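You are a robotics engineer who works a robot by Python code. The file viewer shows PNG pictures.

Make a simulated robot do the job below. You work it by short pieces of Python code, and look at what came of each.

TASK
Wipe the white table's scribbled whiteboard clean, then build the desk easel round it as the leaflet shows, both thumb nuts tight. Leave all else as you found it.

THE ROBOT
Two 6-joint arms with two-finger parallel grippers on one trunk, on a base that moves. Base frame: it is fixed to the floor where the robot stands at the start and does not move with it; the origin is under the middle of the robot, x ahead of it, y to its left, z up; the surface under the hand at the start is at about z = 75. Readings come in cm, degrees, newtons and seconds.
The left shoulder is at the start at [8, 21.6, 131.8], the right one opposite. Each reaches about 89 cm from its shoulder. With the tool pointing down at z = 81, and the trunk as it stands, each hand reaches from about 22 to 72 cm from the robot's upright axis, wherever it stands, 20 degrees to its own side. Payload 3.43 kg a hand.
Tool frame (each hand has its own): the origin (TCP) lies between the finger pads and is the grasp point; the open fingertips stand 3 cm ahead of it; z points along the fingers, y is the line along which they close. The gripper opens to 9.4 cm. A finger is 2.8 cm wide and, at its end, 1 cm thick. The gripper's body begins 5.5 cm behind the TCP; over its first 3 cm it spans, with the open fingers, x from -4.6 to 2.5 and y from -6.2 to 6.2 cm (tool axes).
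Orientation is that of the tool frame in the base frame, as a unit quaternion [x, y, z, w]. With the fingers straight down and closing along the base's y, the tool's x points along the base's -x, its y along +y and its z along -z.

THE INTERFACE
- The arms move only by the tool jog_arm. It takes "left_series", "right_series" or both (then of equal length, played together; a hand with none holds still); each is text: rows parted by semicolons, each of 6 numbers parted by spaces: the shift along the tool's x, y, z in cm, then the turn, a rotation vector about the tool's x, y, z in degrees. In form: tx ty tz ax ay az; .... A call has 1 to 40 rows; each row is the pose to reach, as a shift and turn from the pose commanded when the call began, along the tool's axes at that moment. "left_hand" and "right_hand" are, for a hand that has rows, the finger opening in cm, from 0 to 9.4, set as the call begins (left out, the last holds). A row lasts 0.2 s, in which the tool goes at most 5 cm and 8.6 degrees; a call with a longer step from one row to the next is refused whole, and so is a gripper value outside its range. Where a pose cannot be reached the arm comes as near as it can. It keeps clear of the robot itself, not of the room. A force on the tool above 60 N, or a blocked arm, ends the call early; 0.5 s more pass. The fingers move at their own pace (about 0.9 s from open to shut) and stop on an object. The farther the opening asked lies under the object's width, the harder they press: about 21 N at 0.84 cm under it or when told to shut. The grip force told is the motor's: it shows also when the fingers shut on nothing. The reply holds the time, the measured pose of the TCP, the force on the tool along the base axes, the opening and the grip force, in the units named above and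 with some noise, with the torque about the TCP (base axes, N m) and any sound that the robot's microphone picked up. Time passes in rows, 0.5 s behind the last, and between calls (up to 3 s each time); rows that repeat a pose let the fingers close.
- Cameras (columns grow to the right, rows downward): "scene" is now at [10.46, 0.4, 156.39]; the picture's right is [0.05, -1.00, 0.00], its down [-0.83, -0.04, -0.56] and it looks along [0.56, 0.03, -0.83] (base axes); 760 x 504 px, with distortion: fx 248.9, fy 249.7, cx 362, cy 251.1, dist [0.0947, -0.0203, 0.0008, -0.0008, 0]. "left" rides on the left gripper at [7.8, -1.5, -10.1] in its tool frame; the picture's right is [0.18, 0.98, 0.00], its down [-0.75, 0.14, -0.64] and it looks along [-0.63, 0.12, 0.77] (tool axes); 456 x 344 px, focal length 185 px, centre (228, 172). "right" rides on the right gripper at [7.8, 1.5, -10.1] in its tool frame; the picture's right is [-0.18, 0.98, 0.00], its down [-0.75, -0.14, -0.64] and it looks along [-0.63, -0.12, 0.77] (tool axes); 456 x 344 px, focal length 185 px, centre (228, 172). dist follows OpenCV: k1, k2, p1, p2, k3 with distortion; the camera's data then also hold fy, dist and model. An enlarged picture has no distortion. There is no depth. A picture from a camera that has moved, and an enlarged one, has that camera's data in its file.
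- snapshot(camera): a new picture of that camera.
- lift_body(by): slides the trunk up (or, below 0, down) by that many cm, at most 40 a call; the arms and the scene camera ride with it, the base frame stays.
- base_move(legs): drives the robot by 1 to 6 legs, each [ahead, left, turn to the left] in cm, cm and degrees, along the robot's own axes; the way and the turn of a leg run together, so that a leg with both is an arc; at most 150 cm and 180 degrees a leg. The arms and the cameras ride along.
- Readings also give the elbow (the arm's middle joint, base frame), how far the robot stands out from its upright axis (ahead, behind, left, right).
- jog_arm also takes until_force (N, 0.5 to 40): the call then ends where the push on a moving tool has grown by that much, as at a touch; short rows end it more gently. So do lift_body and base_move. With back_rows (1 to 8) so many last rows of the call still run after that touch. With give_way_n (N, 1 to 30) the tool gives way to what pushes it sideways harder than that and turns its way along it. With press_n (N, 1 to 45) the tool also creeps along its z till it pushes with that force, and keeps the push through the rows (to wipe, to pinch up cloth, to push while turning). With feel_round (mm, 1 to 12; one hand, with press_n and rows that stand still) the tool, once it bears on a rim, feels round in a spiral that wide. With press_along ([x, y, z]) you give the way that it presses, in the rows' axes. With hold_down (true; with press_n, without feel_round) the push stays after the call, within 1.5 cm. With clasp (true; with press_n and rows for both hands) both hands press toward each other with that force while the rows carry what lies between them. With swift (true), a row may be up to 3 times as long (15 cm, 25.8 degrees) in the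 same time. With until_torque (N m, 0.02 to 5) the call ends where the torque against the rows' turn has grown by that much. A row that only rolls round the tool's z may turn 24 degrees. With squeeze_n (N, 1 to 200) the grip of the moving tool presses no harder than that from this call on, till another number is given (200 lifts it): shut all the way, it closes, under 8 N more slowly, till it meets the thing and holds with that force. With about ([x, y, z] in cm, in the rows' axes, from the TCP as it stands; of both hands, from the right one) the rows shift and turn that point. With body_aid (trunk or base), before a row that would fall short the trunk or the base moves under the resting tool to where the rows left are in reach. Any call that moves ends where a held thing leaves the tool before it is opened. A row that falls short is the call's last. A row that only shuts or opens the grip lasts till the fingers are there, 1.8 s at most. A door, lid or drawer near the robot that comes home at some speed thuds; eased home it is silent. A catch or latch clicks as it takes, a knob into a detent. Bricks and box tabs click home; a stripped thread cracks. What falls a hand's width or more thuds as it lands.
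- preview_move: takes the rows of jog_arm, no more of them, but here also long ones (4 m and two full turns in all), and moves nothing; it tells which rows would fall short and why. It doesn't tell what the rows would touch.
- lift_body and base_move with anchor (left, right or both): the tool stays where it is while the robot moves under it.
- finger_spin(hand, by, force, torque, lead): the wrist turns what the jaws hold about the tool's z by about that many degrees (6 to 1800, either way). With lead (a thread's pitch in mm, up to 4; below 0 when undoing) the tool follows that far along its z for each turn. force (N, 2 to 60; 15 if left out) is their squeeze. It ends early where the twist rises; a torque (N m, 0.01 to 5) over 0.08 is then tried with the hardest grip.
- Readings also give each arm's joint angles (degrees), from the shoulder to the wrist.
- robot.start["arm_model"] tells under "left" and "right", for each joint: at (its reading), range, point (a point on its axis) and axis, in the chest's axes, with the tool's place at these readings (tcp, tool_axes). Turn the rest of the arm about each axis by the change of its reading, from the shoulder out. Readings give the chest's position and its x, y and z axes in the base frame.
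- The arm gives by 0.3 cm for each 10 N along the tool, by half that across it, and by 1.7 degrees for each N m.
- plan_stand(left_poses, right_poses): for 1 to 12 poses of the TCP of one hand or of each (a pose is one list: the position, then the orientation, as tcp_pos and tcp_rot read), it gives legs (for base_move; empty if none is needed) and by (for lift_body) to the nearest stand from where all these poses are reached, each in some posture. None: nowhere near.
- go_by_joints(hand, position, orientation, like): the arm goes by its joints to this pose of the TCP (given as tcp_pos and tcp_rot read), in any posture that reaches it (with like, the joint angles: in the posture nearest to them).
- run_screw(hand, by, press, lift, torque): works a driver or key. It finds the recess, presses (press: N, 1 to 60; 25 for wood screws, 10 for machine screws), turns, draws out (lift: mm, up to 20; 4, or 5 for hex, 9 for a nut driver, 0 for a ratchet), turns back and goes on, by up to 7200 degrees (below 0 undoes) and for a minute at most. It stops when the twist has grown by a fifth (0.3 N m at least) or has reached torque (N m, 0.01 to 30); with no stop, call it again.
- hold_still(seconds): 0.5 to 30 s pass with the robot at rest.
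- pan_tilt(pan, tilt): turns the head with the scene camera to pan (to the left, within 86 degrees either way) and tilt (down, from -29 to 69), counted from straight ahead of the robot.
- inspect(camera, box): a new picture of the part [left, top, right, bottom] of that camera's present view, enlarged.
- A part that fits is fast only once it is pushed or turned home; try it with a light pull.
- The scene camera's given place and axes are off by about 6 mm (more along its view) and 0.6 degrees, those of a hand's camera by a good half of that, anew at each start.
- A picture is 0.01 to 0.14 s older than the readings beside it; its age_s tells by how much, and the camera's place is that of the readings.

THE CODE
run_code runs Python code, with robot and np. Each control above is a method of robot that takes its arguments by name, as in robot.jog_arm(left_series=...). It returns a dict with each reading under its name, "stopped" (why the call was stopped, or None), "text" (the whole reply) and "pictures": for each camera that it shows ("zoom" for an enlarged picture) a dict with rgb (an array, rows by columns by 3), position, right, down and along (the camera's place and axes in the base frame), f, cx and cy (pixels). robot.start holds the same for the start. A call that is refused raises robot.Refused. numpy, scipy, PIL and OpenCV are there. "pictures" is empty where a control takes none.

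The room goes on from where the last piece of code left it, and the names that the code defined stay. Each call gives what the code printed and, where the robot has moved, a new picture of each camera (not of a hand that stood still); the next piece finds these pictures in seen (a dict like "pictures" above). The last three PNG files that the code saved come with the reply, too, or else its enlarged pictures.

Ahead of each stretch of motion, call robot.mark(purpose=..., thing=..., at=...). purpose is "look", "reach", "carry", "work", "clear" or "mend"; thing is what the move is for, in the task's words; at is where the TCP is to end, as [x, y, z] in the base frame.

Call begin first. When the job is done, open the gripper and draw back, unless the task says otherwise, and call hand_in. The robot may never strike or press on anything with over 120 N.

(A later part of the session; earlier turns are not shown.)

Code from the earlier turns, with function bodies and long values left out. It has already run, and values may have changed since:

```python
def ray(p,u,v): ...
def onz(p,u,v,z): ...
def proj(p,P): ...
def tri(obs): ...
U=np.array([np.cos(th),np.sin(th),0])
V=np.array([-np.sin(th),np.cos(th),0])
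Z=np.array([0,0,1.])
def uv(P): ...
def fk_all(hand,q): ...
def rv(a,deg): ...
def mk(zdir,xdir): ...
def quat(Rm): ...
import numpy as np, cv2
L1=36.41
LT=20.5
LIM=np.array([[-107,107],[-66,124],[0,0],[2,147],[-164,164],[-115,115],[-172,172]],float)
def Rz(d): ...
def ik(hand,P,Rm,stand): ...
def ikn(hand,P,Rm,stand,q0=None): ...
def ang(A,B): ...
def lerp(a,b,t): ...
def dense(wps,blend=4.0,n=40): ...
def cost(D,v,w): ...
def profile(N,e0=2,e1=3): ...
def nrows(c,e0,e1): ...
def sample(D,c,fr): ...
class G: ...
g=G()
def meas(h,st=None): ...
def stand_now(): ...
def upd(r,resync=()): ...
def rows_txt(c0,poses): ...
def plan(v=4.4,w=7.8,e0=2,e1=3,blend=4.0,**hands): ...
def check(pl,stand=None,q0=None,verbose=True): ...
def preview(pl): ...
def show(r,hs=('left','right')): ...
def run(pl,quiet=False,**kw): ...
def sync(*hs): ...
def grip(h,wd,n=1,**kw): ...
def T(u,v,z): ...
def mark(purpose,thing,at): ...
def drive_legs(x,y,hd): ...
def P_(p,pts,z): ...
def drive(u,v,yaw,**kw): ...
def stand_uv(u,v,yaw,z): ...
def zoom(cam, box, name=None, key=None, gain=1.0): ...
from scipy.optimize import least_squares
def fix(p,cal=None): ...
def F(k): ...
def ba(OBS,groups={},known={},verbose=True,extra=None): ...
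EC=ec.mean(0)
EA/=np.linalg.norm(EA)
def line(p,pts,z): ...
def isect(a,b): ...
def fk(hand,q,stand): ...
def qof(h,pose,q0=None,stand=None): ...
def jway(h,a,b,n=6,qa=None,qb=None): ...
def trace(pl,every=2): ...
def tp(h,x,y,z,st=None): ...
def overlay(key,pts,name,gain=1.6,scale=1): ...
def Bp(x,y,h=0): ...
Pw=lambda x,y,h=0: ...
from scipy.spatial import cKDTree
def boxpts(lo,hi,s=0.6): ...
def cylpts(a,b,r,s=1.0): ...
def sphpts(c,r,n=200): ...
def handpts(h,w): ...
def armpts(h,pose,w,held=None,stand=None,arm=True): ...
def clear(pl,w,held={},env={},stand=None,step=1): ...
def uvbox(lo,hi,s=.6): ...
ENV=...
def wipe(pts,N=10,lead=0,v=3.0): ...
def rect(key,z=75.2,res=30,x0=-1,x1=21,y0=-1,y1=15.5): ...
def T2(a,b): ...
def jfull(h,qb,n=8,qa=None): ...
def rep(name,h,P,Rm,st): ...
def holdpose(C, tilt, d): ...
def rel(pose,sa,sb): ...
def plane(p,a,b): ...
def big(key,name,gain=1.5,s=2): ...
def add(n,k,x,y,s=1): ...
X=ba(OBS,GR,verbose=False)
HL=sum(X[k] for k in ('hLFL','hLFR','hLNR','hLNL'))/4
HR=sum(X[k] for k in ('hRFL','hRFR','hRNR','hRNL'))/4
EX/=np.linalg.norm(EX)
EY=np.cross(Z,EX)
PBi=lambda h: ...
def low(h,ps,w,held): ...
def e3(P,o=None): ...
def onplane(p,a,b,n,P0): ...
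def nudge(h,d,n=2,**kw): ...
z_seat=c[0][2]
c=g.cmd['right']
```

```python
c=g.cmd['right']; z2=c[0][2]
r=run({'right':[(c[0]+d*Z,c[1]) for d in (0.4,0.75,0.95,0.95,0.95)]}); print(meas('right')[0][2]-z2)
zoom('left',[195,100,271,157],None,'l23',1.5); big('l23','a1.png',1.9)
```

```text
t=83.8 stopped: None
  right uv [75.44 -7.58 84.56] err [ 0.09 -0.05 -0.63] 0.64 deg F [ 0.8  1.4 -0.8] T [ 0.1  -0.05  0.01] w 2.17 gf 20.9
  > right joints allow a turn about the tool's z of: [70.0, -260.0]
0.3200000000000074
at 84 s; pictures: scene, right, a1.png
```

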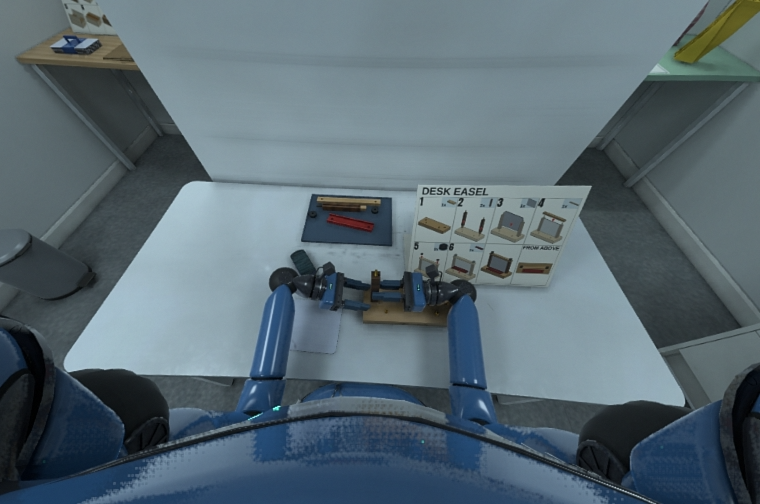

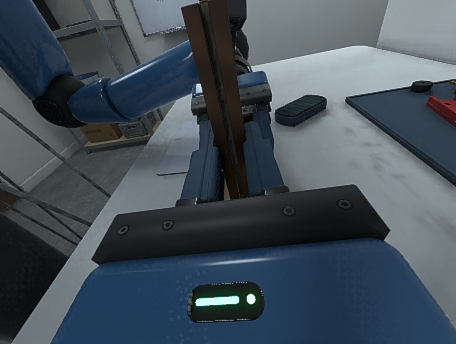

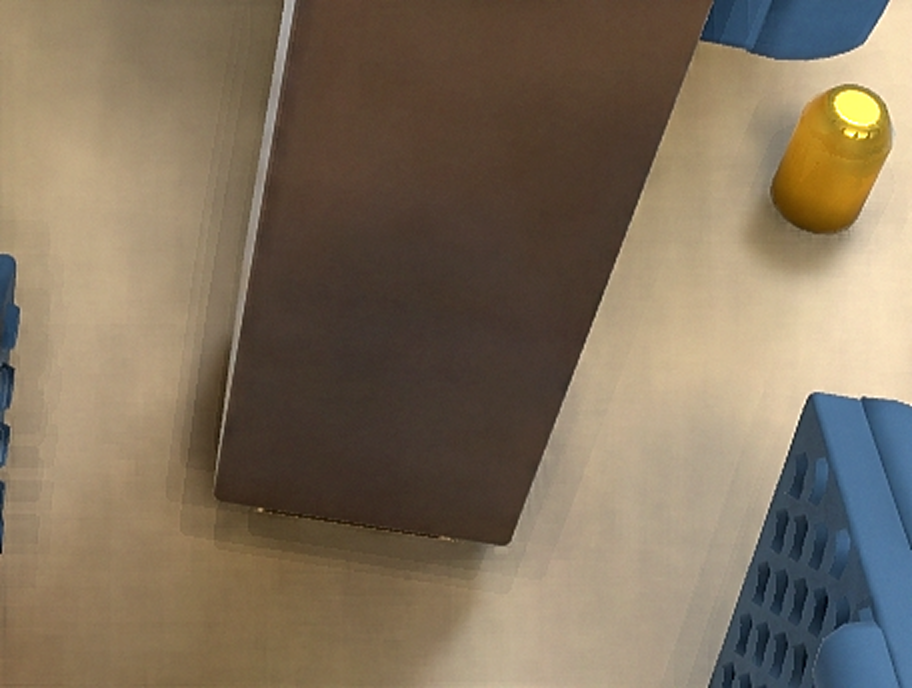

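```python
sync('right'); c=g.cmd['right']
mark('work','post',c[0]-0.4*Z)
r=run({'right':[(c[0]-d*Z,c[1]) for d in (0.3,0.5,0.7)]},until_force=6)
def campose(h,pose):
    s=-1 if h=='left' else 1
    return dict(position=pose[0]+pose[1]@np.array([7.8,1.5*s,-10.1]),right=pose[1]@np.array([-0.18*s,0.98,0]),down=pose[1]@np.array([-0.75,-0.14*s,-0.64]),along=pose[1]@np.array([-0.63,-0.12*s,0.77]),f=185,cx=228,cy=172)
S2b=stand_uv(38,-1,-30,122)
ENV['postB']=np.vstack([boxpts([-1.1,-1.1,0],[1.1,1.1,14.3]),cylpts([0,0,14.3],[0,0,17],.3,.4)])@np.stack([EX,EY,Z])+HL
for P,Rm in [(T(74,-19,87),mk(V,Z)),(T(73,-21,86),mk(Rz(-12)@V,Z)),(T(74,-21,84),mk(Rz(-18)@V-0.2*Z,Z))]:
    q=rel((P,Rm),stand_now(),S2b); print(uv(q[0]),proj(campose('right',q),HR),proj(campose('right',(q[0]+18*Z,q[1])),HR),proj(campose('right',(q[0]+10*Z,q[1])),HR))
```

```text
t=85.0 stopped: stopped in row 3 (right hand): the force on the tool changed by as much as was asked; the commanded pose now lies on the row's line, as far along as the tool got
  right uv [75.48 -7.58 84.23] err [0. 0. 0.] 0.00 deg F [ 0.   0.5 -0.8] T [ 0.05 -0.01  0.05] w 2.17 gf 21.0
  > right joints allow a turn about the tool's z of: [70.0, -260.0]
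  > stopped in row 3 (right hand): the force on the tool changed by as much as was asked; the commanded pose now lies on the row's line, as far along as the tool got
[ 63.48 -33.15  86.86] [286.89 153.06] [285.1  224.23] [285.74 198.62]
[ 61.62 -34.4   85.86] [267.95 137.78] [271.58 209.3 ] [270.26 183.19]
[ 62.49 -34.89  83.86] [247.22 106.48] [255.14 178.82] [252.41 153.84]
at 85 s; pictures: scene, right
```

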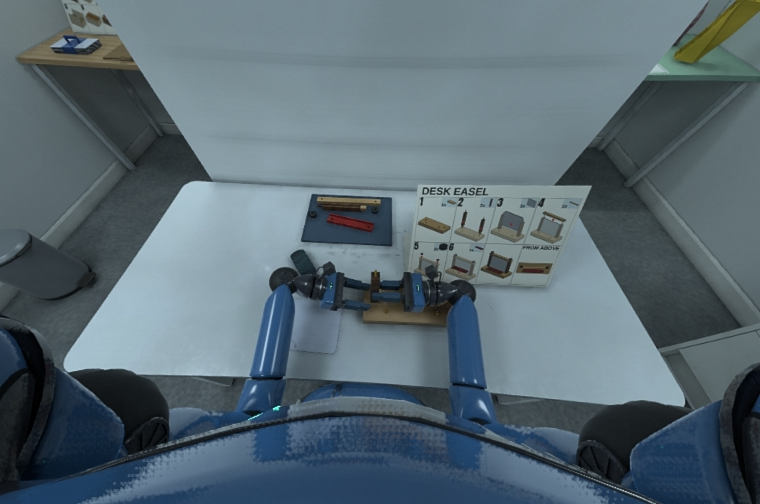

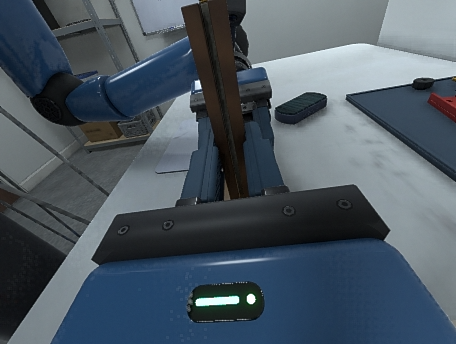

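```python
AA=Rz(0.85)@V   # post A, tenon -> stud
tA=np.radians(54); RA=mk(-AA*np.sin(tA)-Z*np.cos(tA),Z)
# lowest fingertip corner 0.45 over the tray floor, pad centre 11 cm up the post
A0=T(112.72,0.52,76.7)     # centre of the post's shoulder at the tenon end
def PAgrasp(h=0): return A0+9.3*AA+Z*(76.1+h-76.7)-RA@np.array([-1.4,0,3.0])
print(uv(PAgrasp()), RA.T@(A0-PAgrasp()))
ENV['nut1']=sphpts(T(108.9,18,76.4),1.6,200); 
clear({'left':[(PAgrasp(),RA)]},{'left':2.9},{},{k:ENV[k] for k in ('nut1','wall')},stand=S2b); rep('A','left',PAgrasp(),RA,S2b)
readyL=rel((PAgrasp(5.0),RA),S2b,stand_now()); print(uv(readyL[0]))
parkR=(T(74,-21,86),mk(Rz(-22)@V-0.45*Z,Z))
cr=g.cmd['right']; cl=g.cmd['left']
plR=plan(right=[(cr[0]+4.5*EX+0.5*Z,cr[1],2),parkR],v=3); plR['right']=[cr]*3+plR['right']
check(plR); clear(plR,{'right':4.4,'left':5},{},ENV)
plL=plan(left=[(cl[0]+3*Z-2*EX,cl[1],2),(cl[0]+6*Z-12*EX+2*EY,cl[1],8),readyL])
check(plL); clear(plL,{'left':5},{},ENV); trace(plL)
```

```text
[112.56  11.42  79.  ] [ 4.55  0.   10.17]
clearance {'left z': (76.1, 0), 'left nut1': (0.63, 0), 'left wall': (6.81, 0)}
A [(array([ 44.,  42.,   0.,  42.,  53., -97.,  78.]), 18, 'elb', array([82., 20., 98.])), (array([  44.,   42.,    0.,   42., -127.,   97., -102.]), 18, 'elb', array([82., 20., 98.]))]
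[94.65 44.   84.14]
right 12 rows; margin 9.8 at row 11; jump 5.5; elbow z min 85.8; end q [  29.  -12.    0.  124.   70. -105.  108.]
clearance {'hands': (1.92, 2), 'right z': (79.61, 0), 'right base': (1.42, 2), 'right leaflet': (3.65, 0), 'right postB': (1.08, 0)}
left 15 rows; margin -2.6 at row 6; jump 7.9; elbow z min 85.8; end q [  44.   41.    0.   54.   54. -104.   86.]
clearance {'left z': (79.38, 0), 'left base': (1.2, 0), 'left postB': (1.47, 0)}
left (75,-0,82) (76,5,85) (79,13,86) (82,20,86) (86,28,85) (90,35,85) (93,41,84) (95,44,84)
at 85 s; pictures: none, as the robot has not moved
```

```python
upL=(cl[0]+3.5*Z-3*EX,cl[1])
pl=plan(left=[upL+(2,)]+jway('left',upL,readyL,5)+[readyL],right=[(cr[0]+4.5*EX+0.5*Z,cr[1],2),parkR])
pl={'left':[cl]*3+pl['left'],'right':[cr]*3+pl['right']}
check(pl); clear(pl,{'left':5,'right':4.4},{},ENV); trace(pl); preview(pl)
# the turn, in the model
s0=stand_now(); 
for t in np.linspace(0,1,6):
    st=tuple(np.array(s0)*(1-t)+np.array(S2b)*t)
    clear({'left':[rel(readyL,s0,st)],'right':[rel(parkR,s0,st)]},{'left':5,'right':4.4},{},ENV,stand=st)
```

```text
left 18 rows; margin 11.0 at row 15; jump 5.2; elbow z min 85.8; end q [  44.   41.    0.   54.   54. -104.   86.]
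right 18 rows; margin 9.8 at row 17; jump 3.1; elbow z min 85.8; end q [  29.  -12.    0.  124.   70. -105.  108.]
clearance {'hands': (1.92, 2), 'left z': (78.24, 0), 'left base': (0.07, 0), 'left tray': (2.18, 10), 'left postB': (1.33, 0), 'right z': (79.61, 0), 'right base': (1.42, 2), 'right leaflet': (3.65, 0), 'right postB': (1.08, 0)}
left (75,-1,81) (75,-1,81) (76,2,84) (82,7,83) (87,14,82) (91,21,81) (94,29,82) (95,38,83) (95,43,84)
right (75,-8,84) (75,-8,84) (76,-9,84) (75,-13,85) (75,-15,85) (75,-16,85) (75,-18,86) (74,-20,86) (74,-21,86)
every row is in reach
clearance {'left z': (81.24, 0), 'right z': (83.49, 0), 'right base': (5.29, 0), 'right leaflet': (9.03, 0)}
clearance {'left z': (81.21, 0), 'right z': (83.46, 0), 'right base': (5.26, 0)}
clearance {'left z': (81.18, 0), 'left tray': (9.14, 0), 'right z': (83.44, 0), 'right base': (5.24, 0)}
clearance {'left z': (81.16, 0), 'left tray': (4.17, 0), 'left nut1': (6.28, 0), 'right z': (83.41, 0), 'right base': (5.25, 0)}
clearance {'left z': (81.13, 0), 'left wall': (9.28, 0), 'left tray': (3.33, 0), 'left nut1': (3.39, 0), 'right z': (83.38, 0), 'right base': (6.27, 0)}
clearance {'left z': (81.1, 0), 'left wall': (6.8, 0), 'left tray': (3.3, 0), 'left nut1': (5.53, 0), 'right z': (83.35, 0), 'right base': (8.58, 0)}
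at 85 s; pictures: scene
```

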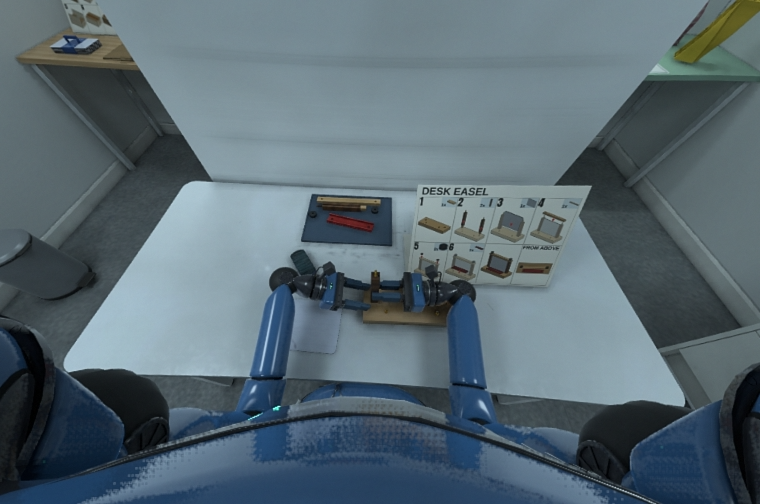

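```python
ENV['eraser']=boxpts([-5.3,-2.5,-2.2],[5.3,2.5,0.3])@np.stack([EA,np.cross(Z,EA),Z])+EC
jw=[(p+dz*Z,Rm) for (p,Rm),dz in zip(jway('left',upL,readyL,5),(2,3.2,3.5,2.5))]
pl=plan(left=[upL+(2,)]+jw+[readyL],right=[(cr[0]+4.5*EX+0.5*Z,cr[1],2),parkR])
pl={'left':[cl]*3+pl['left'],'right':[cr]*3+pl['right']}
check(pl); clear(pl,{'left':5,'right':4.4},{},ENV)
mark('clear','post',parkR[0])
r=run(pl,right_hand=4.4); sync()
mark('reach','post',PAgrasp())
r=drive(38,-1,-30)
```

```text
left 18 rows; margin 9.1 at row 12; jump 6.2; elbow z min 85.8; end q [  44.   41.    0.   54.   54. -104.   86.]
right 18 rows; margin 9.8 at row 17; jump 3.1; elbow z min 85.8; end q [  29.  -12.    0.  124.   70. -105.  108.]
clearance {'hands': (1.92, 2), 'left z': (78.24, 0), 'left base': (0.07, 0), 'left tray': (4.73, 10), 'left postB': (1.33, 0), 'left eraser': (4.62, 9), 'right z': (79.61, 0), 'right base': (1.42, 2), 'right leaflet': (3.65, 0), 'right postB': (1.08, 0)}
t=90.0 stopped: None
  left uv [94.35 44.2  84.41] err [-0.26  0.25  0.27] 0.80 deg F [0.2 0.2 0.2] T [ 0.02  0.   -0.01] w 5.0 gf 0.0
  right uv [ 74.18 -20.97  86.05] err [ 0.18 -0.01  0.05] 0.58 deg F [ 0.  -0.1  0. ] T [ 0.02  0.03 -0.01] w 4.45 gf 0.0
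  > left joints allow a turn about the tool's z of: [260.0, -80.0]
  > right joints allow a turn about the tool's z of: [60.0, -280.0]
leg [1.01, 3.21, -29.5] -> uv [38.23 -0.75  0.  ] yaw -30.1 chest [36.93, -8.2, 122.11]
t=92.0 stopped: None
  left uv [112.12  11.53  84.4 ] err [0. 0. 0.] 0.00 deg F [-0.4  0.   1. ] T [-0.05 -0.03 -0.02] w 5.0 gf 0.1
  right uv [ 62.15 -34.66  85.99] err [0. 0. 0.] 0.00 deg F [-0.5  0.6 -0.8] T [-0.01  0.    0.03] w 4.45 gf 0.1
at 92 s; pictures: scene, right, left
```

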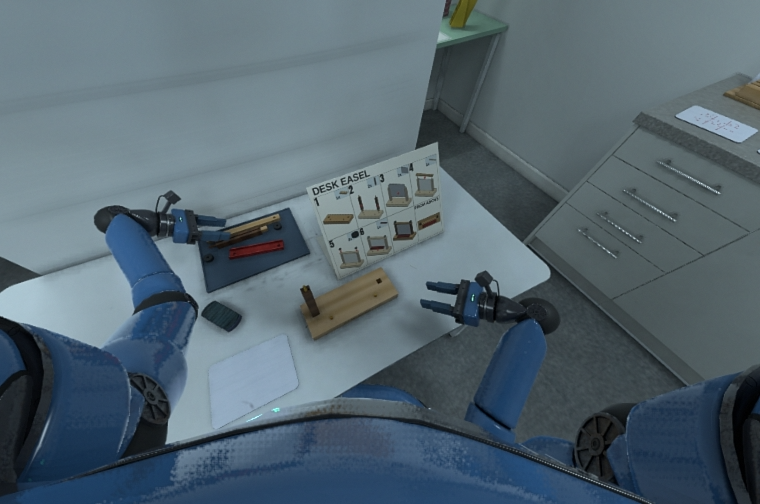

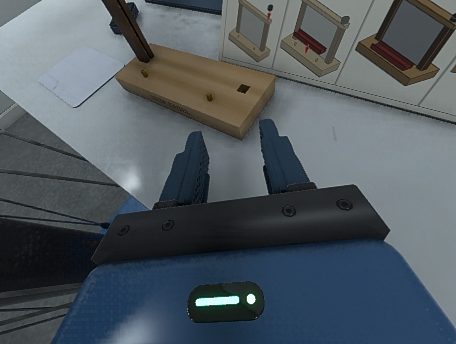

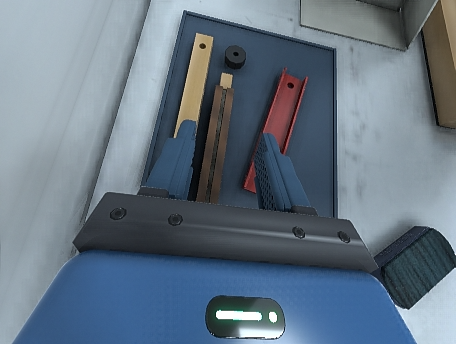

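```python
for i in range(4):
    r_=robot.snapshot(camera='left'); p=r_['pictures']['left']; print(p['position'],np.array(p['along']).round(4).tolist(),p['age_s'],[k for k in r_ if k not in('pictures',)][:6])
zoom('left',[150,20,330,210],None,'l24',1.5); big('l24','a1.png',1.7)
zoom('scene',[190,200,310,295],'a2.png','s24',1.6)
zoom('left',[175,115,290,205],None,'l24b',1.5); big('l24b','a3.png',1.7)
```

```text
[114.19  -7.82  96.79] [-0.1548, -0.2139, -0.9645] 0.101 ['stopped', 'text', 'taken']
[114.19  -7.82  96.79] [-0.1548, -0.2139, -0.9645] 0.101 ['stopped', 'text', 'taken']
[114.19  -7.82  96.79] [-0.1548, -0.2139, -0.9645] 0.101 ['stopped', 'text', 'taken']
[114.19  -7.82  96.79] [-0.1548, -0.2139, -0.9645] 0.101 ['stopped', 'text', 'taken']
at 92 s; pictures: a1.png, a2.png, a3.png
```

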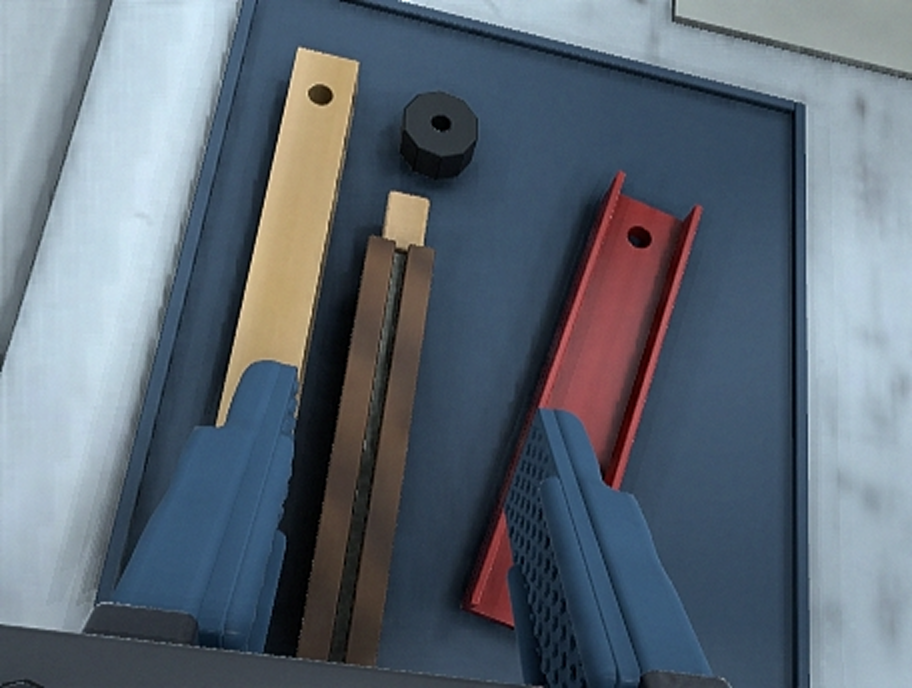

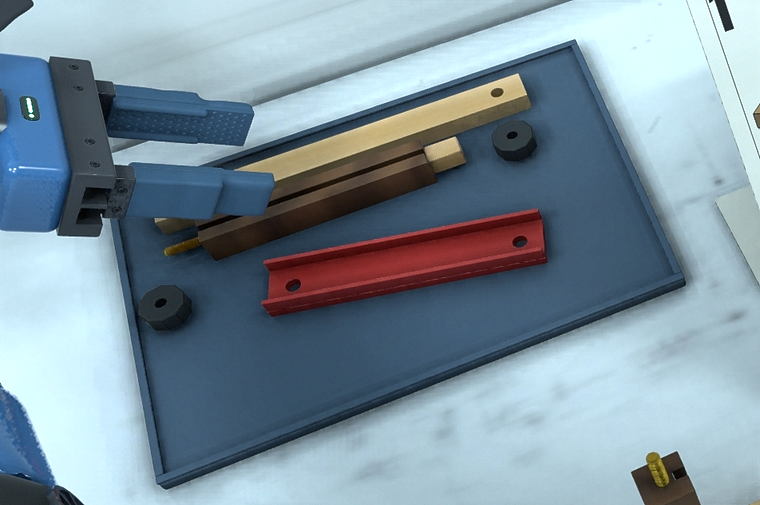

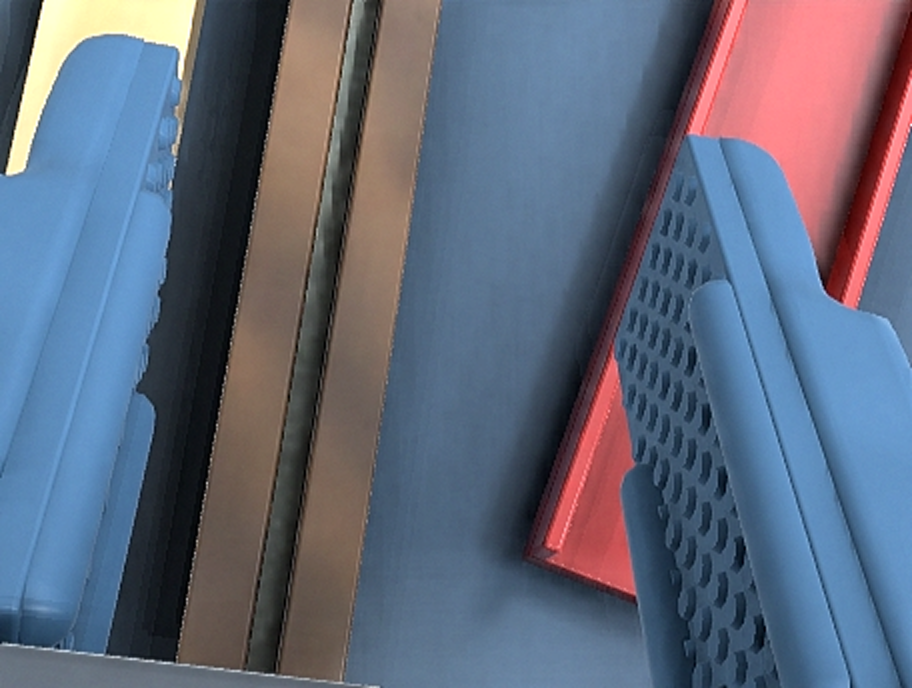

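```python
p=F('l24b')
for t_,q in [((1.35,-2.5,3),(179,48)),((1.35,2.5,3),(687,136)),((-1.35,2.5,3),(614,345))]:
    Pm=tp('left',*t_); Pi=onplane(p,q[0]/2,q[1]/2,meas('left')[1][:,2],Pm); print(t_,meas('left')[1].T@(Pi-meas('left')[0]))
print('post back edge',[uv(onz(p,a/2,b/2,77.8)) for a,b in [(289,0),(177,662)]],'front',[uv(onz(p,a/2,b/2,77.8)) for a,b in [(441,0),(346,680)]])
p=F('l24')
print('shoulder',[uv(onz(p,a/2,b/2,77.8)) for a,b in [(369,237),(434,248)]],'bar front',[uv(onz(p,a/2,b/2,77.04)) for a,b in [(359,61),(303,375)]])
print('holes',uv(onz(p,320/2,94/2,77.04)),uv(X['barR']),uv(onz(p,441/2,123/2,77.17)),uv(X['nut2']),uv(onz(p,639/2,237/2,76.22)),uv(X['ledR']))
p=F('s24'); print('scene',uv(onz(p,497,92,77.04)),uv(onz(p,512,135,77.17)),uv(onz(p,519,242,76.22)),uv(onz(p,161,302,77.17)))
print([ (meas('left')[1][:,i]@np.stack([U,V,Z],1)).round(3).tolist() for i in range(3)], (RA.T@np.stack([U,V,Z],1)).round(3).tolist())
```

```text
(1.35, -2.5, 3) [ 1.26 -2.55  3.  ]
(1.35, 2.5, 3) [1.25 2.73 3.  ]
(-1.35, 2.5, 3) [-1.49  2.71  3.  ]
post back edge [array([113.91,   4.3 ,  77.8 ]), array([113.97,  14.03,  77.8 ])] front [array([111.68,   3.84,  77.8 ]), array([111.74,  13.97,  77.8 ])]
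shoulder [array([113.85,   0.38,  77.8 ]), array([111.7,   0.3,  77.8])] bar front [array([115.22,  -7.35,  77.04]), array([115.22,   5.23,  77.04])]
holes [116.35  -5.54  77.04] [116.27  -5.24  77.04] [111.99  -5.33  77.17] [112.    -5.04  77.17] [103.95  -3.21  76.22] [104.06  -2.94  76.22]
scene [116.22  -5.2   77.04] [111.9   -5.02  77.17] [103.91  -2.85  76.22] [108.77  17.99  77.17]
[[0.001, -0.596, 0.803], [-1.0, -0.013, -0.007], [0.015, -0.803, -0.596]] [[0.009, -0.588, 0.809], [-1.0, -0.015, 0.0], [0.012, -0.809, -0.588]]
at 92 s; pictures: none, as the robot has not moved
```

```python
AA=Rz(-0.35)@V; print(uv(AA)); RA=mk(-AA*np.sin(tA)-Z*np.cos(tA),Z)
A0=T(112.78+0.09-0.12,0.36,76.7)
mark('reach','post',PAgrasp())
r=run(plan(left=[(PAgrasp(2.6),RA,1),(PAgrasp(1.35),RA)],v=2.0,e0=1,e1=2),left_hand=3.0)
zoom('left',[175,60,290,205],None,'l25',1.5); big('l25','a1.png',1.9)
```

```text
[0.01 1.   0.  ]
t=93.3 stopped: None
  left uv [112.71  11.38  80.37] err [-0.08  0.13  0.02] 0.20 deg F [-0.2  0.4  0.9] T [0.   0.02 0.  ] w 3.02 gf 0.1
  > left joints allow a turn about the tool's z of: [250.0, -90.0]
at 93 s; pictures: scene, left, a1.png
```

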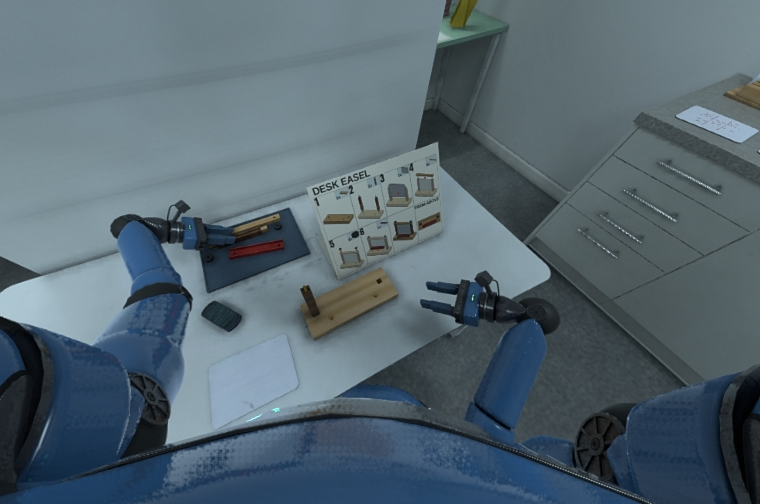

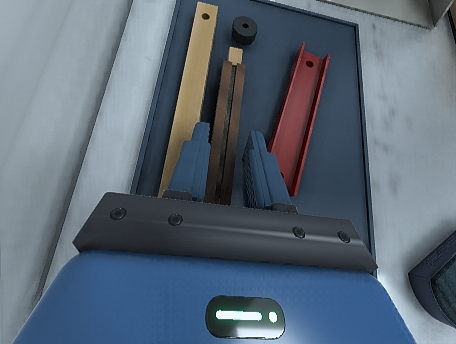

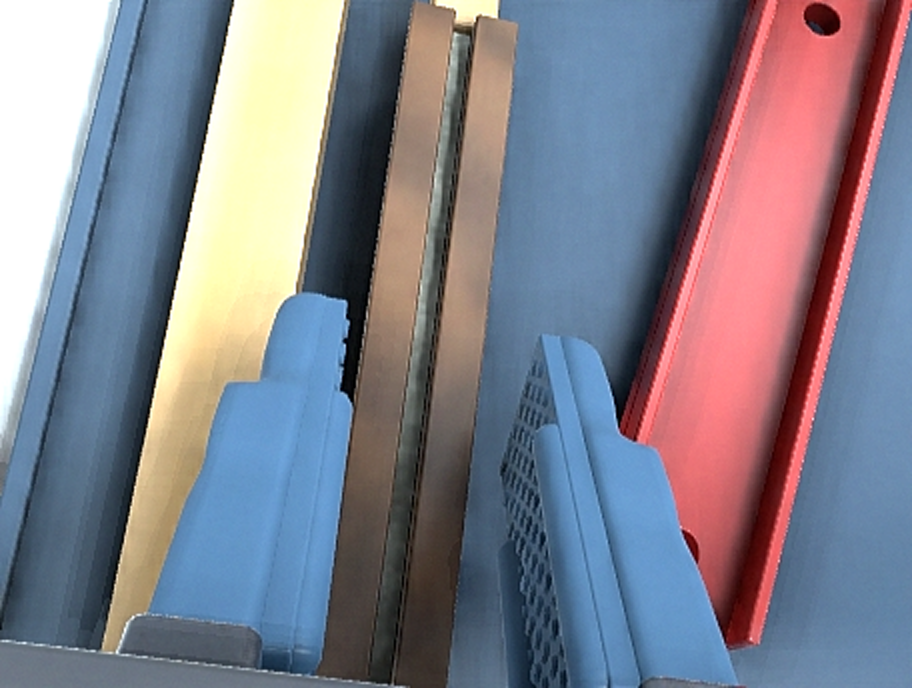

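```python
p=F('l25'); Pm,Rm=meas('left')
def tool(P,h='left'): Pm,Rm=meas(h); return Rm.T@(P-Pm)
print('post edges',[tool(onz(p,a/2,b/2,77.8)) for a,b in [(414,3),(517,22),(363,350),(471,440),(333,620),(455,670)]])
print('bar',[tool(onz(p,a/2,b/2,77.04)) for a,b in [(345,0),(297,290)]])
print('fingers',[tool(onplane(p,a/2,b/2,Rm[:,2],tp('left',0,0,3))) for a,b in [(346,301),(542,335),(501,472)]])
```

```text
post edges [array([ 4.42, -1.13, 10.43]), array([ 4.46,  1.03, 10.48]), array([-0.16, -1.17,  4.14]), array([-0.98,  0.98,  3.01]), array([-3.09, -1.04,  0.13]), array([-3.42,  1.11, -0.34])]
bar [array([ 4.07, -2.56, 11.25]), array([ 0.03, -2.58,  5.7 ])]
fingers [array([ 1.28, -1.57,  3.  ]), array([1.28, 1.69, 3.  ]), array([-1.58,  1.67,  3.  ])]
at 93 s; pictures: none, as the robot has not moved
```

```python
c=g.cmd['left']; P1=c[0]+0.08*U
r=run({'left':[(P1,c[1]),(P1-0.3*Z,c[1]),(P1-0.9*Z,c[1]),(P1-1.35*Z,c[1])]},left_hand=2.5,until_force=5)
if not r['stopped']:
    r=grip('left',0)
zoom('left',[175,20,290,205],None,'l26',1.5); big('l26','a1.png',1.9)
GA=meas('left')
```

```text
t=94.8 stopped: None
  left uv [112.87  11.43  79.27] err [0.   0.17 0.27] 0.20 deg F [ 0.7 -1.   1.9] T [-0.01 -0.04 -0.03] w 2.51 gf 0.4
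  > left joints allow a turn about the tool's z of: [240.0, -90.0]
t=95.7 stopped: None
  left uv [112.83  11.33  79.29] err [-0.06  0.08  0.29] 0.20 deg F [-1.1  0.   6.4] T [ 0.04  0.04 -0.03] w 2.18 gf 21.2
  > left joints allow a turn about the tool's z of: [240.0, -90.0]
at 96 s; pictures: scene, left, a1.png
```

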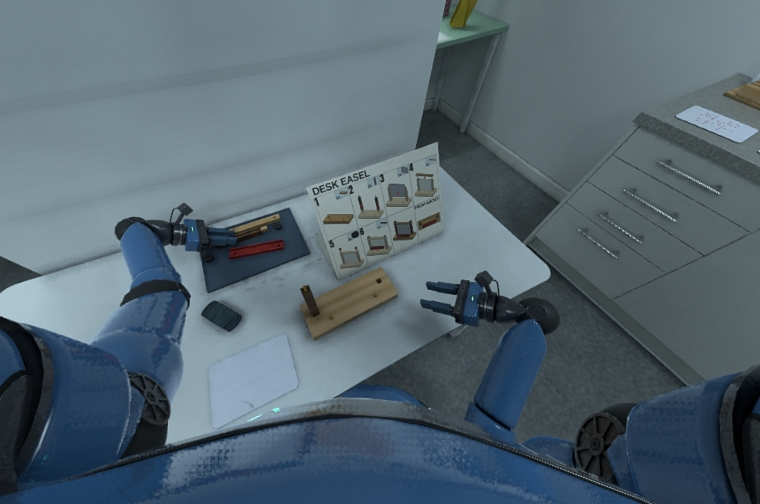

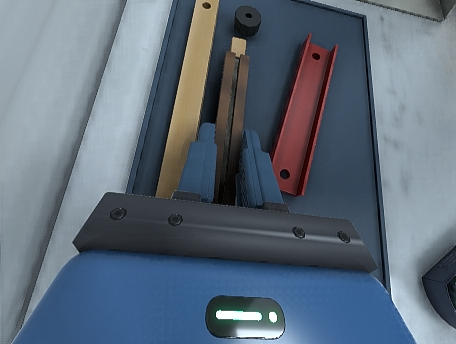

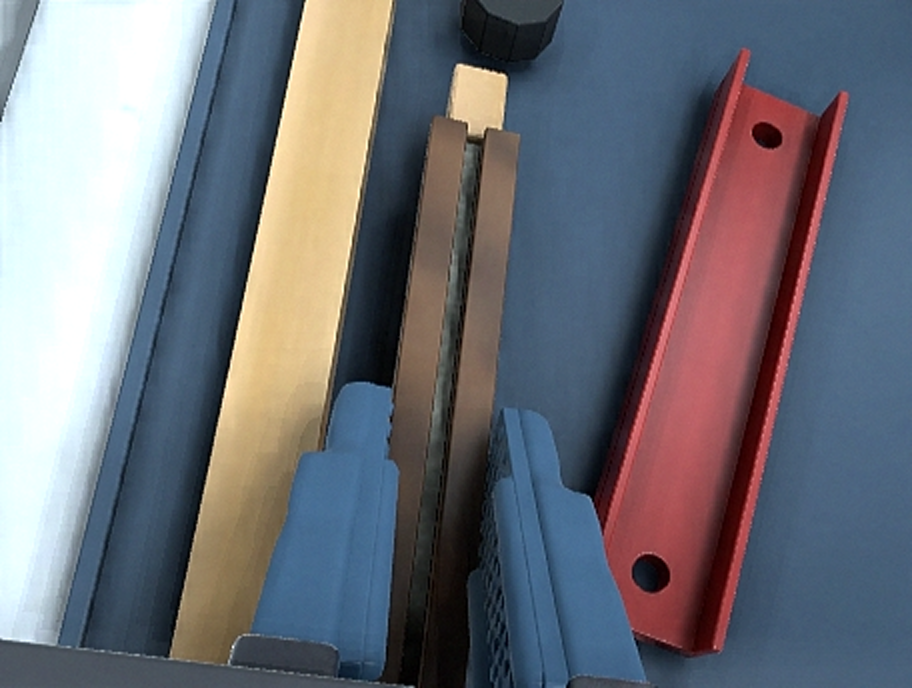

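```python
A0=T(112.83,0.45,76.7)
a_t=GA[1].T@AA; a_t[1]=0; a_t/=np.linalg.norm(a_t); n_t=GA[1].T@Z; n_t[1]=0; n_t-=a_t*(n_t@a_t); n_t/=np.linalg.norm(n_t)
sA=GA[1].T@(A0-GA[0]); sA[1]=0; print(sA,a_t,n_t)
Mt=np.stack([n_t,np.cross(a_t,n_t),a_t],1)
postA=np.vstack([boxpts([-1.1,-1.1,0],[1.1,1.1,14.3]),boxpts([-.7,-.7,-2.2],[.7,.7,0]),cylpts([0,0,14.3],[0,0,17],.3,.4)])@Mt.T+sA
RAi=np.stack([-EX,np.cross(Z,-EX),Z],1)@Mt.T
PAi=lambda h: HR+(h+2.2)*Z-RAi@sA      # h: tenon tip above the base
mark('carry','post',PAi(1.0))
r=upd(robot.lift_body(by=20),('left','right')); show(r)
zoom('left',[175,20,290,205],None,'l27',1.5); big('l27','a1.png',1.9)
c=g.cmd['left']; tgt=(PAi(1.2),RAi)
qa=qof('left',c); qb=qof('left',(PAi(9),RAi),np.array([-21,0,0,110,20,-85,-35])); print(qa,qb)
jw=jway('left',c,None,6,qa,qb)
pl=plan(left=jw+[(PAi(9),RAi,5),tgt],e1=4)
check(pl); trace(pl,1); clear(pl,{'left':2.2,'right':4.4},{'left':postA},ENV); print(low('left',pl['left'],2.2,postA))
```

```text
[ 4.32  0.   10.32] [-0.59  0.   -0.81] [ 0.81  0.   -0.59]
t=98.7 stopped: None
  left uv [112.86  11.41  98.91] err [0. 0. 0.] 0.00 deg F [-1.2 -0.2 -0.3] T [0.03 0.02 0.03] w 2.18 gf 20.4
  right uv [ 62.21 -34.62 105.98] err [0. 0. 0.] 0.00 deg F [-0.8  0.1 -0.1] T [-0.02 -0.04 -0.03] w 4.45 gf 0.1
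[ 43.88  44.17   0.    38.61  52.1  -96.98  75.84] [-21.99  -2.2    0.   119.36  20.8  -87.16 -32.44]
left 28 rows; margin 17.9 at row 1; jump 4.9; elbow z min 105.7; end q [-22.  -5.   0. 108.  22. -74. -38.]
left (113,11,99) (112,9,98) (112,6,98) (111,4,97) (110,2,97) (109,-1,96) (108,-3,96) (107,-5,96) (105,-7,95) (104,-9,95) (102,-11,95) (101,-12,95) (99,-14,95) (97,-16,95) (96,-17,95) (94,-18,96) (92,-19,96) (90,-20,96) (88,-21,97) (86,-22,97) (84,-22,98) (82,-23,98) (79,-23,99) (77,-23,99) (76,-24,98) (76,-24,95) (76,-24,93) (76,-24,93)
clearance {'hands': (9.13, 24), 'left z': (79.47, 27), 'left base': (1.27, 27), 'left leaflet': (0.04, 14), 'left wall': (6.34, 0), 'left postB': (2.43, 27)}
[94.9, 94.3, 93.3, 92.2, 91.3, 90.4, 89.5, 88.6, 87.8, 87.0, 86.3, 85.7, 85.2, 84.7, 84.4, 84.2, 84.0, 84.0, 84.1, 84.4, 84.7, 85.3, 85.9, 86.1, 84.6, 82.0, 80.3, 79.5]
at 99 s; pictures: scene, right, left, a1.png
```

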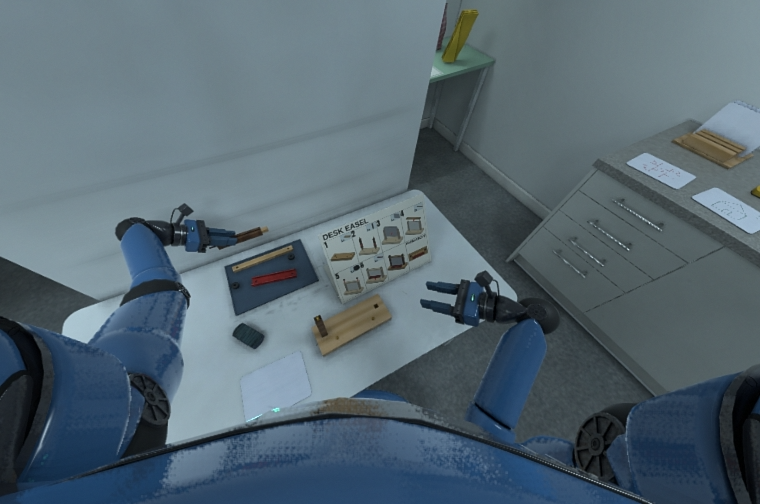

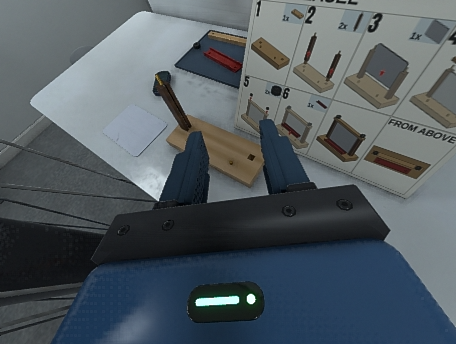

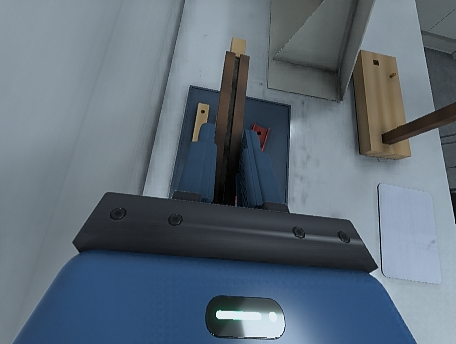

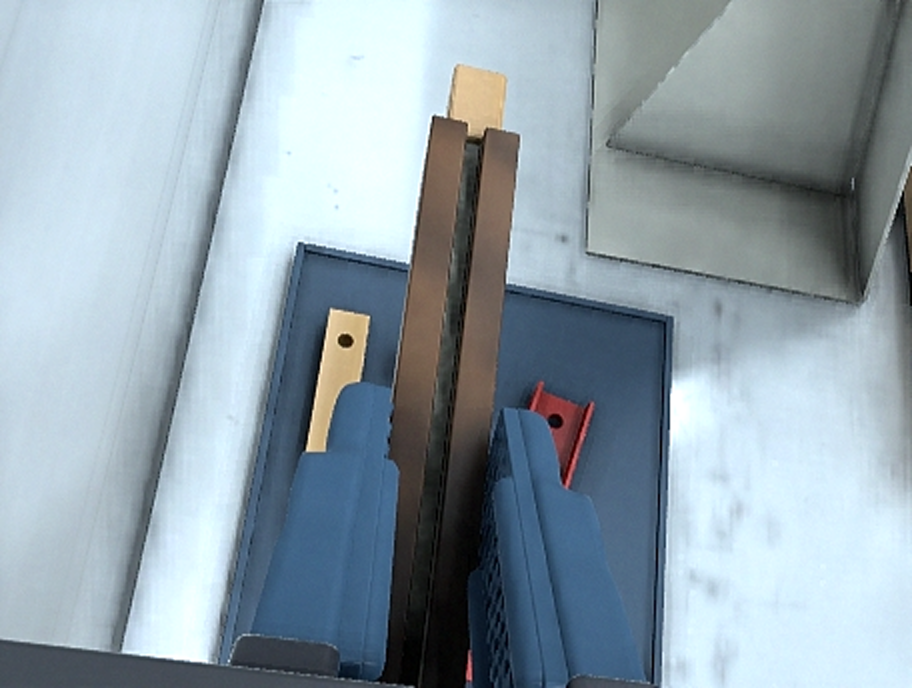

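```python
jo=jway('left',c,None,5,qa,qb)
wp=[(T(104,11,102),jo[0][1],6),(T(95,7,105),jo[1][1],6),(T(86.5,-1,107.5),jo[2][1],6),(T(80,-14,106.5),jo[3][1],6),(PAi(8)-0.5*V,RAi,5),tgt]
pl=plan(left=wp,e1=4)
check(pl); trace(pl,1); clear(pl,{'left':2.2,'right':4.4},{'left':postA},ENV); print(low('left',pl['left'],2.2,postA)); preview(pl)
tB=cKDTree(ENV['postB']); print([round(float(tB.query(armpts('left',q,2.2,postA))[0].min()),1) for q in pl['left']+[(PAi(-2.2),RAi)]])
```

```text
left 28 rows; margin -9.4 at row 12; jump 8.8; elbow z min 105.7; end q [-22.  -5.   0. 108.  22. -74. -38.]
left (112,11,99) (111,11,100) (109,11,100) (107,11,101) (105,11,102) (104,10,102) (102,10,103) (100,9,103) (98,8,104) (96,7,105) (94,6,105) (92,4,106) (91,3,106) (89,1,107) (87,-1,107) (86,-3,107) (84,-6,107) (83,-8,107) (82,-11,107) (80,-13,106) (79,-16,105) (78,-18,104) (77,-20,102) (76,-22,100) (76,-24,98) (76,-24,95) (76,-24,93) (76,-24,93)
clearance {'hands': (9.03, 24), 'left z': (79.47, 27), 'left base': (1.27, 27), 'left leaflet': (8.26, 27), 'left wall': (6.77, 0), 'left postB': (2.43, 27)}
[95.3, 95.5, 95.7, 95.9, 96.1, 96.2, 96.3, 96.4, 96.4, 96.4, 96.3, 96.3, 96.3, 96.2, 96.0, 95.7, 95.3, 94.7, 94.1, 93.2, 92.0, 90.6, 89.0, 87.2, 84.5, 82.0, 80.3, 79.5]
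left hand would fall short: row 7, 8, 9, 10, 11, 12, 13, 14, 15, 16, 17, 18, 19 (row 7: joint 5 at its end (1 is at the shoulder); short by 2.0 cm and 7.0 degrees; another posture of the arm reaches the last pose; with body_aid the robot looks for a place from which the rows are in reach)
[28.7, 27.4, 25.8, 24.5, 23.3, 22.3, 20.1, 17.8, 15.6, 13.6, 11.6, 9.9, 8.1, 6.4, 5.0, 4.1, 4.4, 5.4, 7.1, 8.8, 10.7, 11.2, 9.3, 7.5, 5.5, 3.7, 2.7, 2.4, 1.3]
at 99 s; pictures: scene
```

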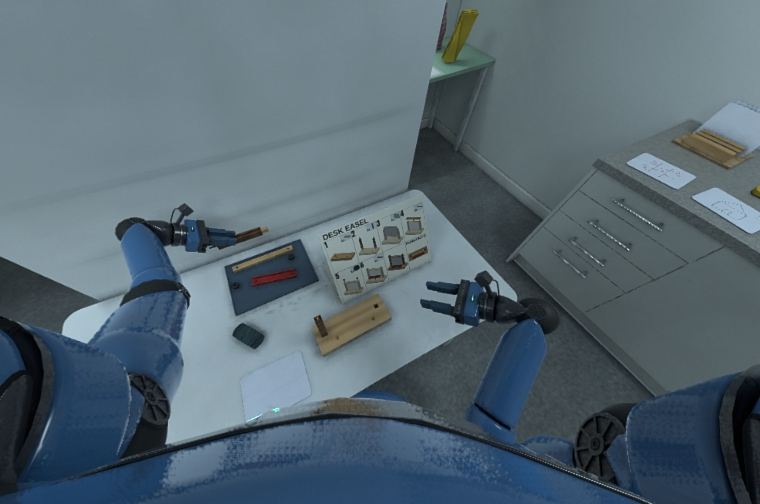

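```python
lib5=r'''
from scipy.optimize import minimize
def armq(h,q,pts,stand):
    s=1 if h=='left' else -1
    p,Rm=fk(h,q,stand); f1=np.radians(q[1]+5.85)
    E=Rz(stand[2])@(np.array([7.97,21.56*s,0])+Rz(s*q[0])@np.array([L1*np.sin(f1),0,-L1*np.cos(f1)]))+np.array([stand[0],stand[1],stand[3]])
    W=p-LT*Rm[:,2]
    return p,Rm,pts@Rm.T+p,np.array([E+(W-E)*t for t in np.linspace(0,1,7)])
def opath(h,a,b,w,held=None,env={},qa=None,qb=None,clr=4.0,zmin=80.5,stand=None,n=12,init=None,other=None):
    stand=stand or stand_now()
    qa=qof(h,a) if qa is None else qa; qb=qof(h,b,qa if qb is None else np.array(qb,float))
    pts=handpts(h,w)[::9]
    if held is not None: pts=np.vstack([pts,held[::max(1,len(held)//150)]])
    E=[v for v in env.values()]+([other] if other is not None else []); tree=cKDTree(np.vstack(E))
    ts=np.linspace(0,1,n+1); Bm=np.stack([np.sin(np.pi*ts),np.sin(2*np.pi*ts)],1); J=[0,1,3,4,5,6]
    def path(x):
        Q=qa+np.outer(ts,qb-qa); Q[:,J]+=Bm@x.reshape(2,6); return Q
    def ev(q):
        p,Rm,P,Fa=armq(h,q,pts,stand)
        d=min(tree.query(P,distance_upper_bound=12)[0].min(),tree.query(Fa,distance_upper_bound=18)[0].min()-5,12)
        m=P@U>52; return p,Rm,d,(P[m,2].min() if m.any() else 200)
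    e0,e1=ev(qa),ev(qb)
    def res(x):
        Q=path(x); r=[]; pr=None
        for t,q in zip(ts,Q):
            p,Rm,d,zl=ev(q)
            need=min(clr,e0[2]+t*n*1.2,e1[2]+(1-t)*n*1.2); zn=min(zmin,e0[3]+t*n,e1[3]+(1-t)*n)
            mg=np.minimum(q-LIM[:,0],LIM[:,1]-q)[J]; mg[2]=min(mg[2],q[3]-16)
            r+=[6*max(0,need-d),6*max(0,zn-zl)]+list(3*np.maximum(0,4-mg)*(0<t<1))
            if pr is not None: r+=list(p-pr[0])+[0.35*ang(Rm,pr[1])]+list(0.1*(q-pr[2]))
            pr=(p,Rm,q)
        return np.array(r)
    x0=np.zeros(12) if init is None else np.array(init,float)
    s=least_squares(res,x0,diff_step=None,x_scale=5.,max_nfev=40,method='trf')
    ts2=np.linspace(0,1,17); Q=qa+np.outer(ts2,qb-qa); Q[:,J]+=np.stack([np.sin(np.pi*ts2),np.sin(2*np.pi*ts2)],1)@s.x.reshape(2,6)
    print('opath cost %.0f'%s.cost,s.x.round(0))
    return [fk(h,q,stand)+(2.0,) for q in Q[1:-1]]
'''
open('lib5.py','w').write(lib5); exec(lib5)
import time; t0=time.time()
OB={k:ENV[k] for k in ('leaflet','postB','wall','base')}
oth=armpts('right',g.cmd['right'],4.4)
wp=opath('left',c,(PAi(7),RAi),2.2,postA,OB,qa=qa,qb=qb,clr=4.5,init=[15,-15,20,0,0,0]+[0]*6,other=oth)
print(time.time()-t0)
pl=plan(left=wp+[(PAi(7),RAi,4),tgt],e1=4)
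check(pl); trace(pl,1); clear(pl,{'left':2.2,'right':4.4},{'left':postA},ENV); preview(pl)
print([round(float(tB.query(armpts('left',q,2.2,postA))[0].min()),1) for q in pl['left']])
```

```text
opath cost 286 [ 11.  -9.  18.  10. -18.  -3.   0.   1.  -1.  -0.  -1.   1.]
17.781880140304565
left 27 rows; margin 5.7 at row 9; jump 5.5; elbow z min 105.7; end q [-22.  -5.   0. 108.  22. -74. -38.]
left (112,11,99) (112,10,99) (110,8,99) (109,7,99) (107,6,99) (105,4,99) (103,3,99) (102,1,99) (100,-0,99) (98,-2,99) (96,-3,99) (95,-5,99) (93,-6,99) (91,-8,99) (90,-9,99) (88,-11,99) (87,-13,99) (85,-14,99) (84,-16,98) (82,-18,98) (81,-19,98) (79,-21,98) (77,-22,98) (76,-23,98) (76,-24,95) (76,-24,93) (76,-24,93)
clearance {'hands': (9.5, 23), 'left z': (79.47, 26), 'left base': (1.27, 26), 'left leaflet': (4.19, 9), 'left wall': (6.54, 0), 'left postB': (2.43, 26)}
every row is in reach
[28.9, 27.7, 26.0, 24.4, 22.9, 21.5, 20.2, 17.9, 15.8, 13.9, 12.3, 11.0, 10.2, 9.7, 9.6, 9.8, 9.7, 8.4, 7.4, 6.6, 5.9, 5.6, 5.6, 5.4, 3.6, 2.7, 2.4]
at 99 s; pictures: scene
```

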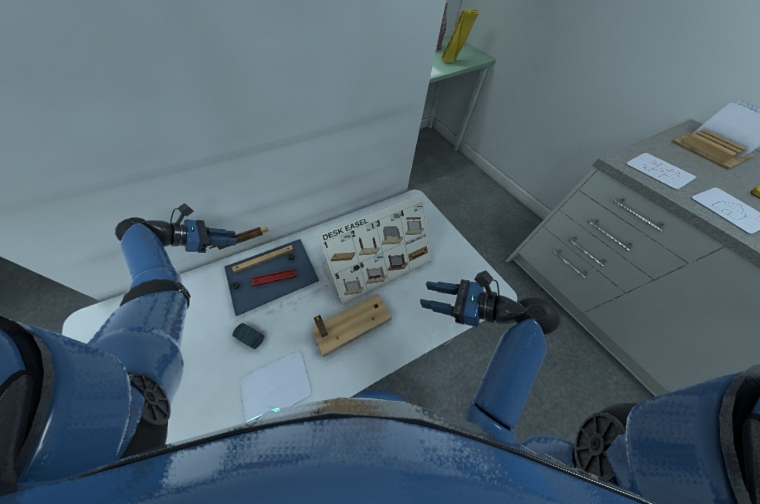

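```python
mark('carry','post',PAi(1.2))
r=run(pl)
def around(cam,P,half):
    p=robot.snapshot(camera=cam)['pictures'][cam]; q=proj(fix(dict(p,cam=cam)),P); H,W=p['rgb'].shape[:2]; hh=half*H/W
    x=float(np.clip(q[0],half,W-half)); y=float(np.clip(q[1],hh,H-hh))
    return [x-half,y-hh,x+half,y+hh]
zoom('left',around('left',HR+1.5*Z,38),None,'l28'); big('l28','a1.png',1.9)
zoom('right',around('right',HR+3*Z,38),None,'r28'); big('r28','a2.png',1.9)
zoom('scene',around('scene',HR+6*Z-9*EX,63),None,'s28'); big('s28','a3.png',1.6,1.5)
```

```text
t=104.3 stopped: None
  left uv [ 75.74 -23.48  92.79] err [0.07 0.06 0.24] 0.49 deg F [-0.4  0.1 -0.7] T [ 0.01  0.01 -0.01] w 2.18 gf 21.0
  > left joints allow a turn about the tool's z of: [130.0, -210.0]
at 104 s; pictures: scene, left, a1.png, a2.png, a3.png
```

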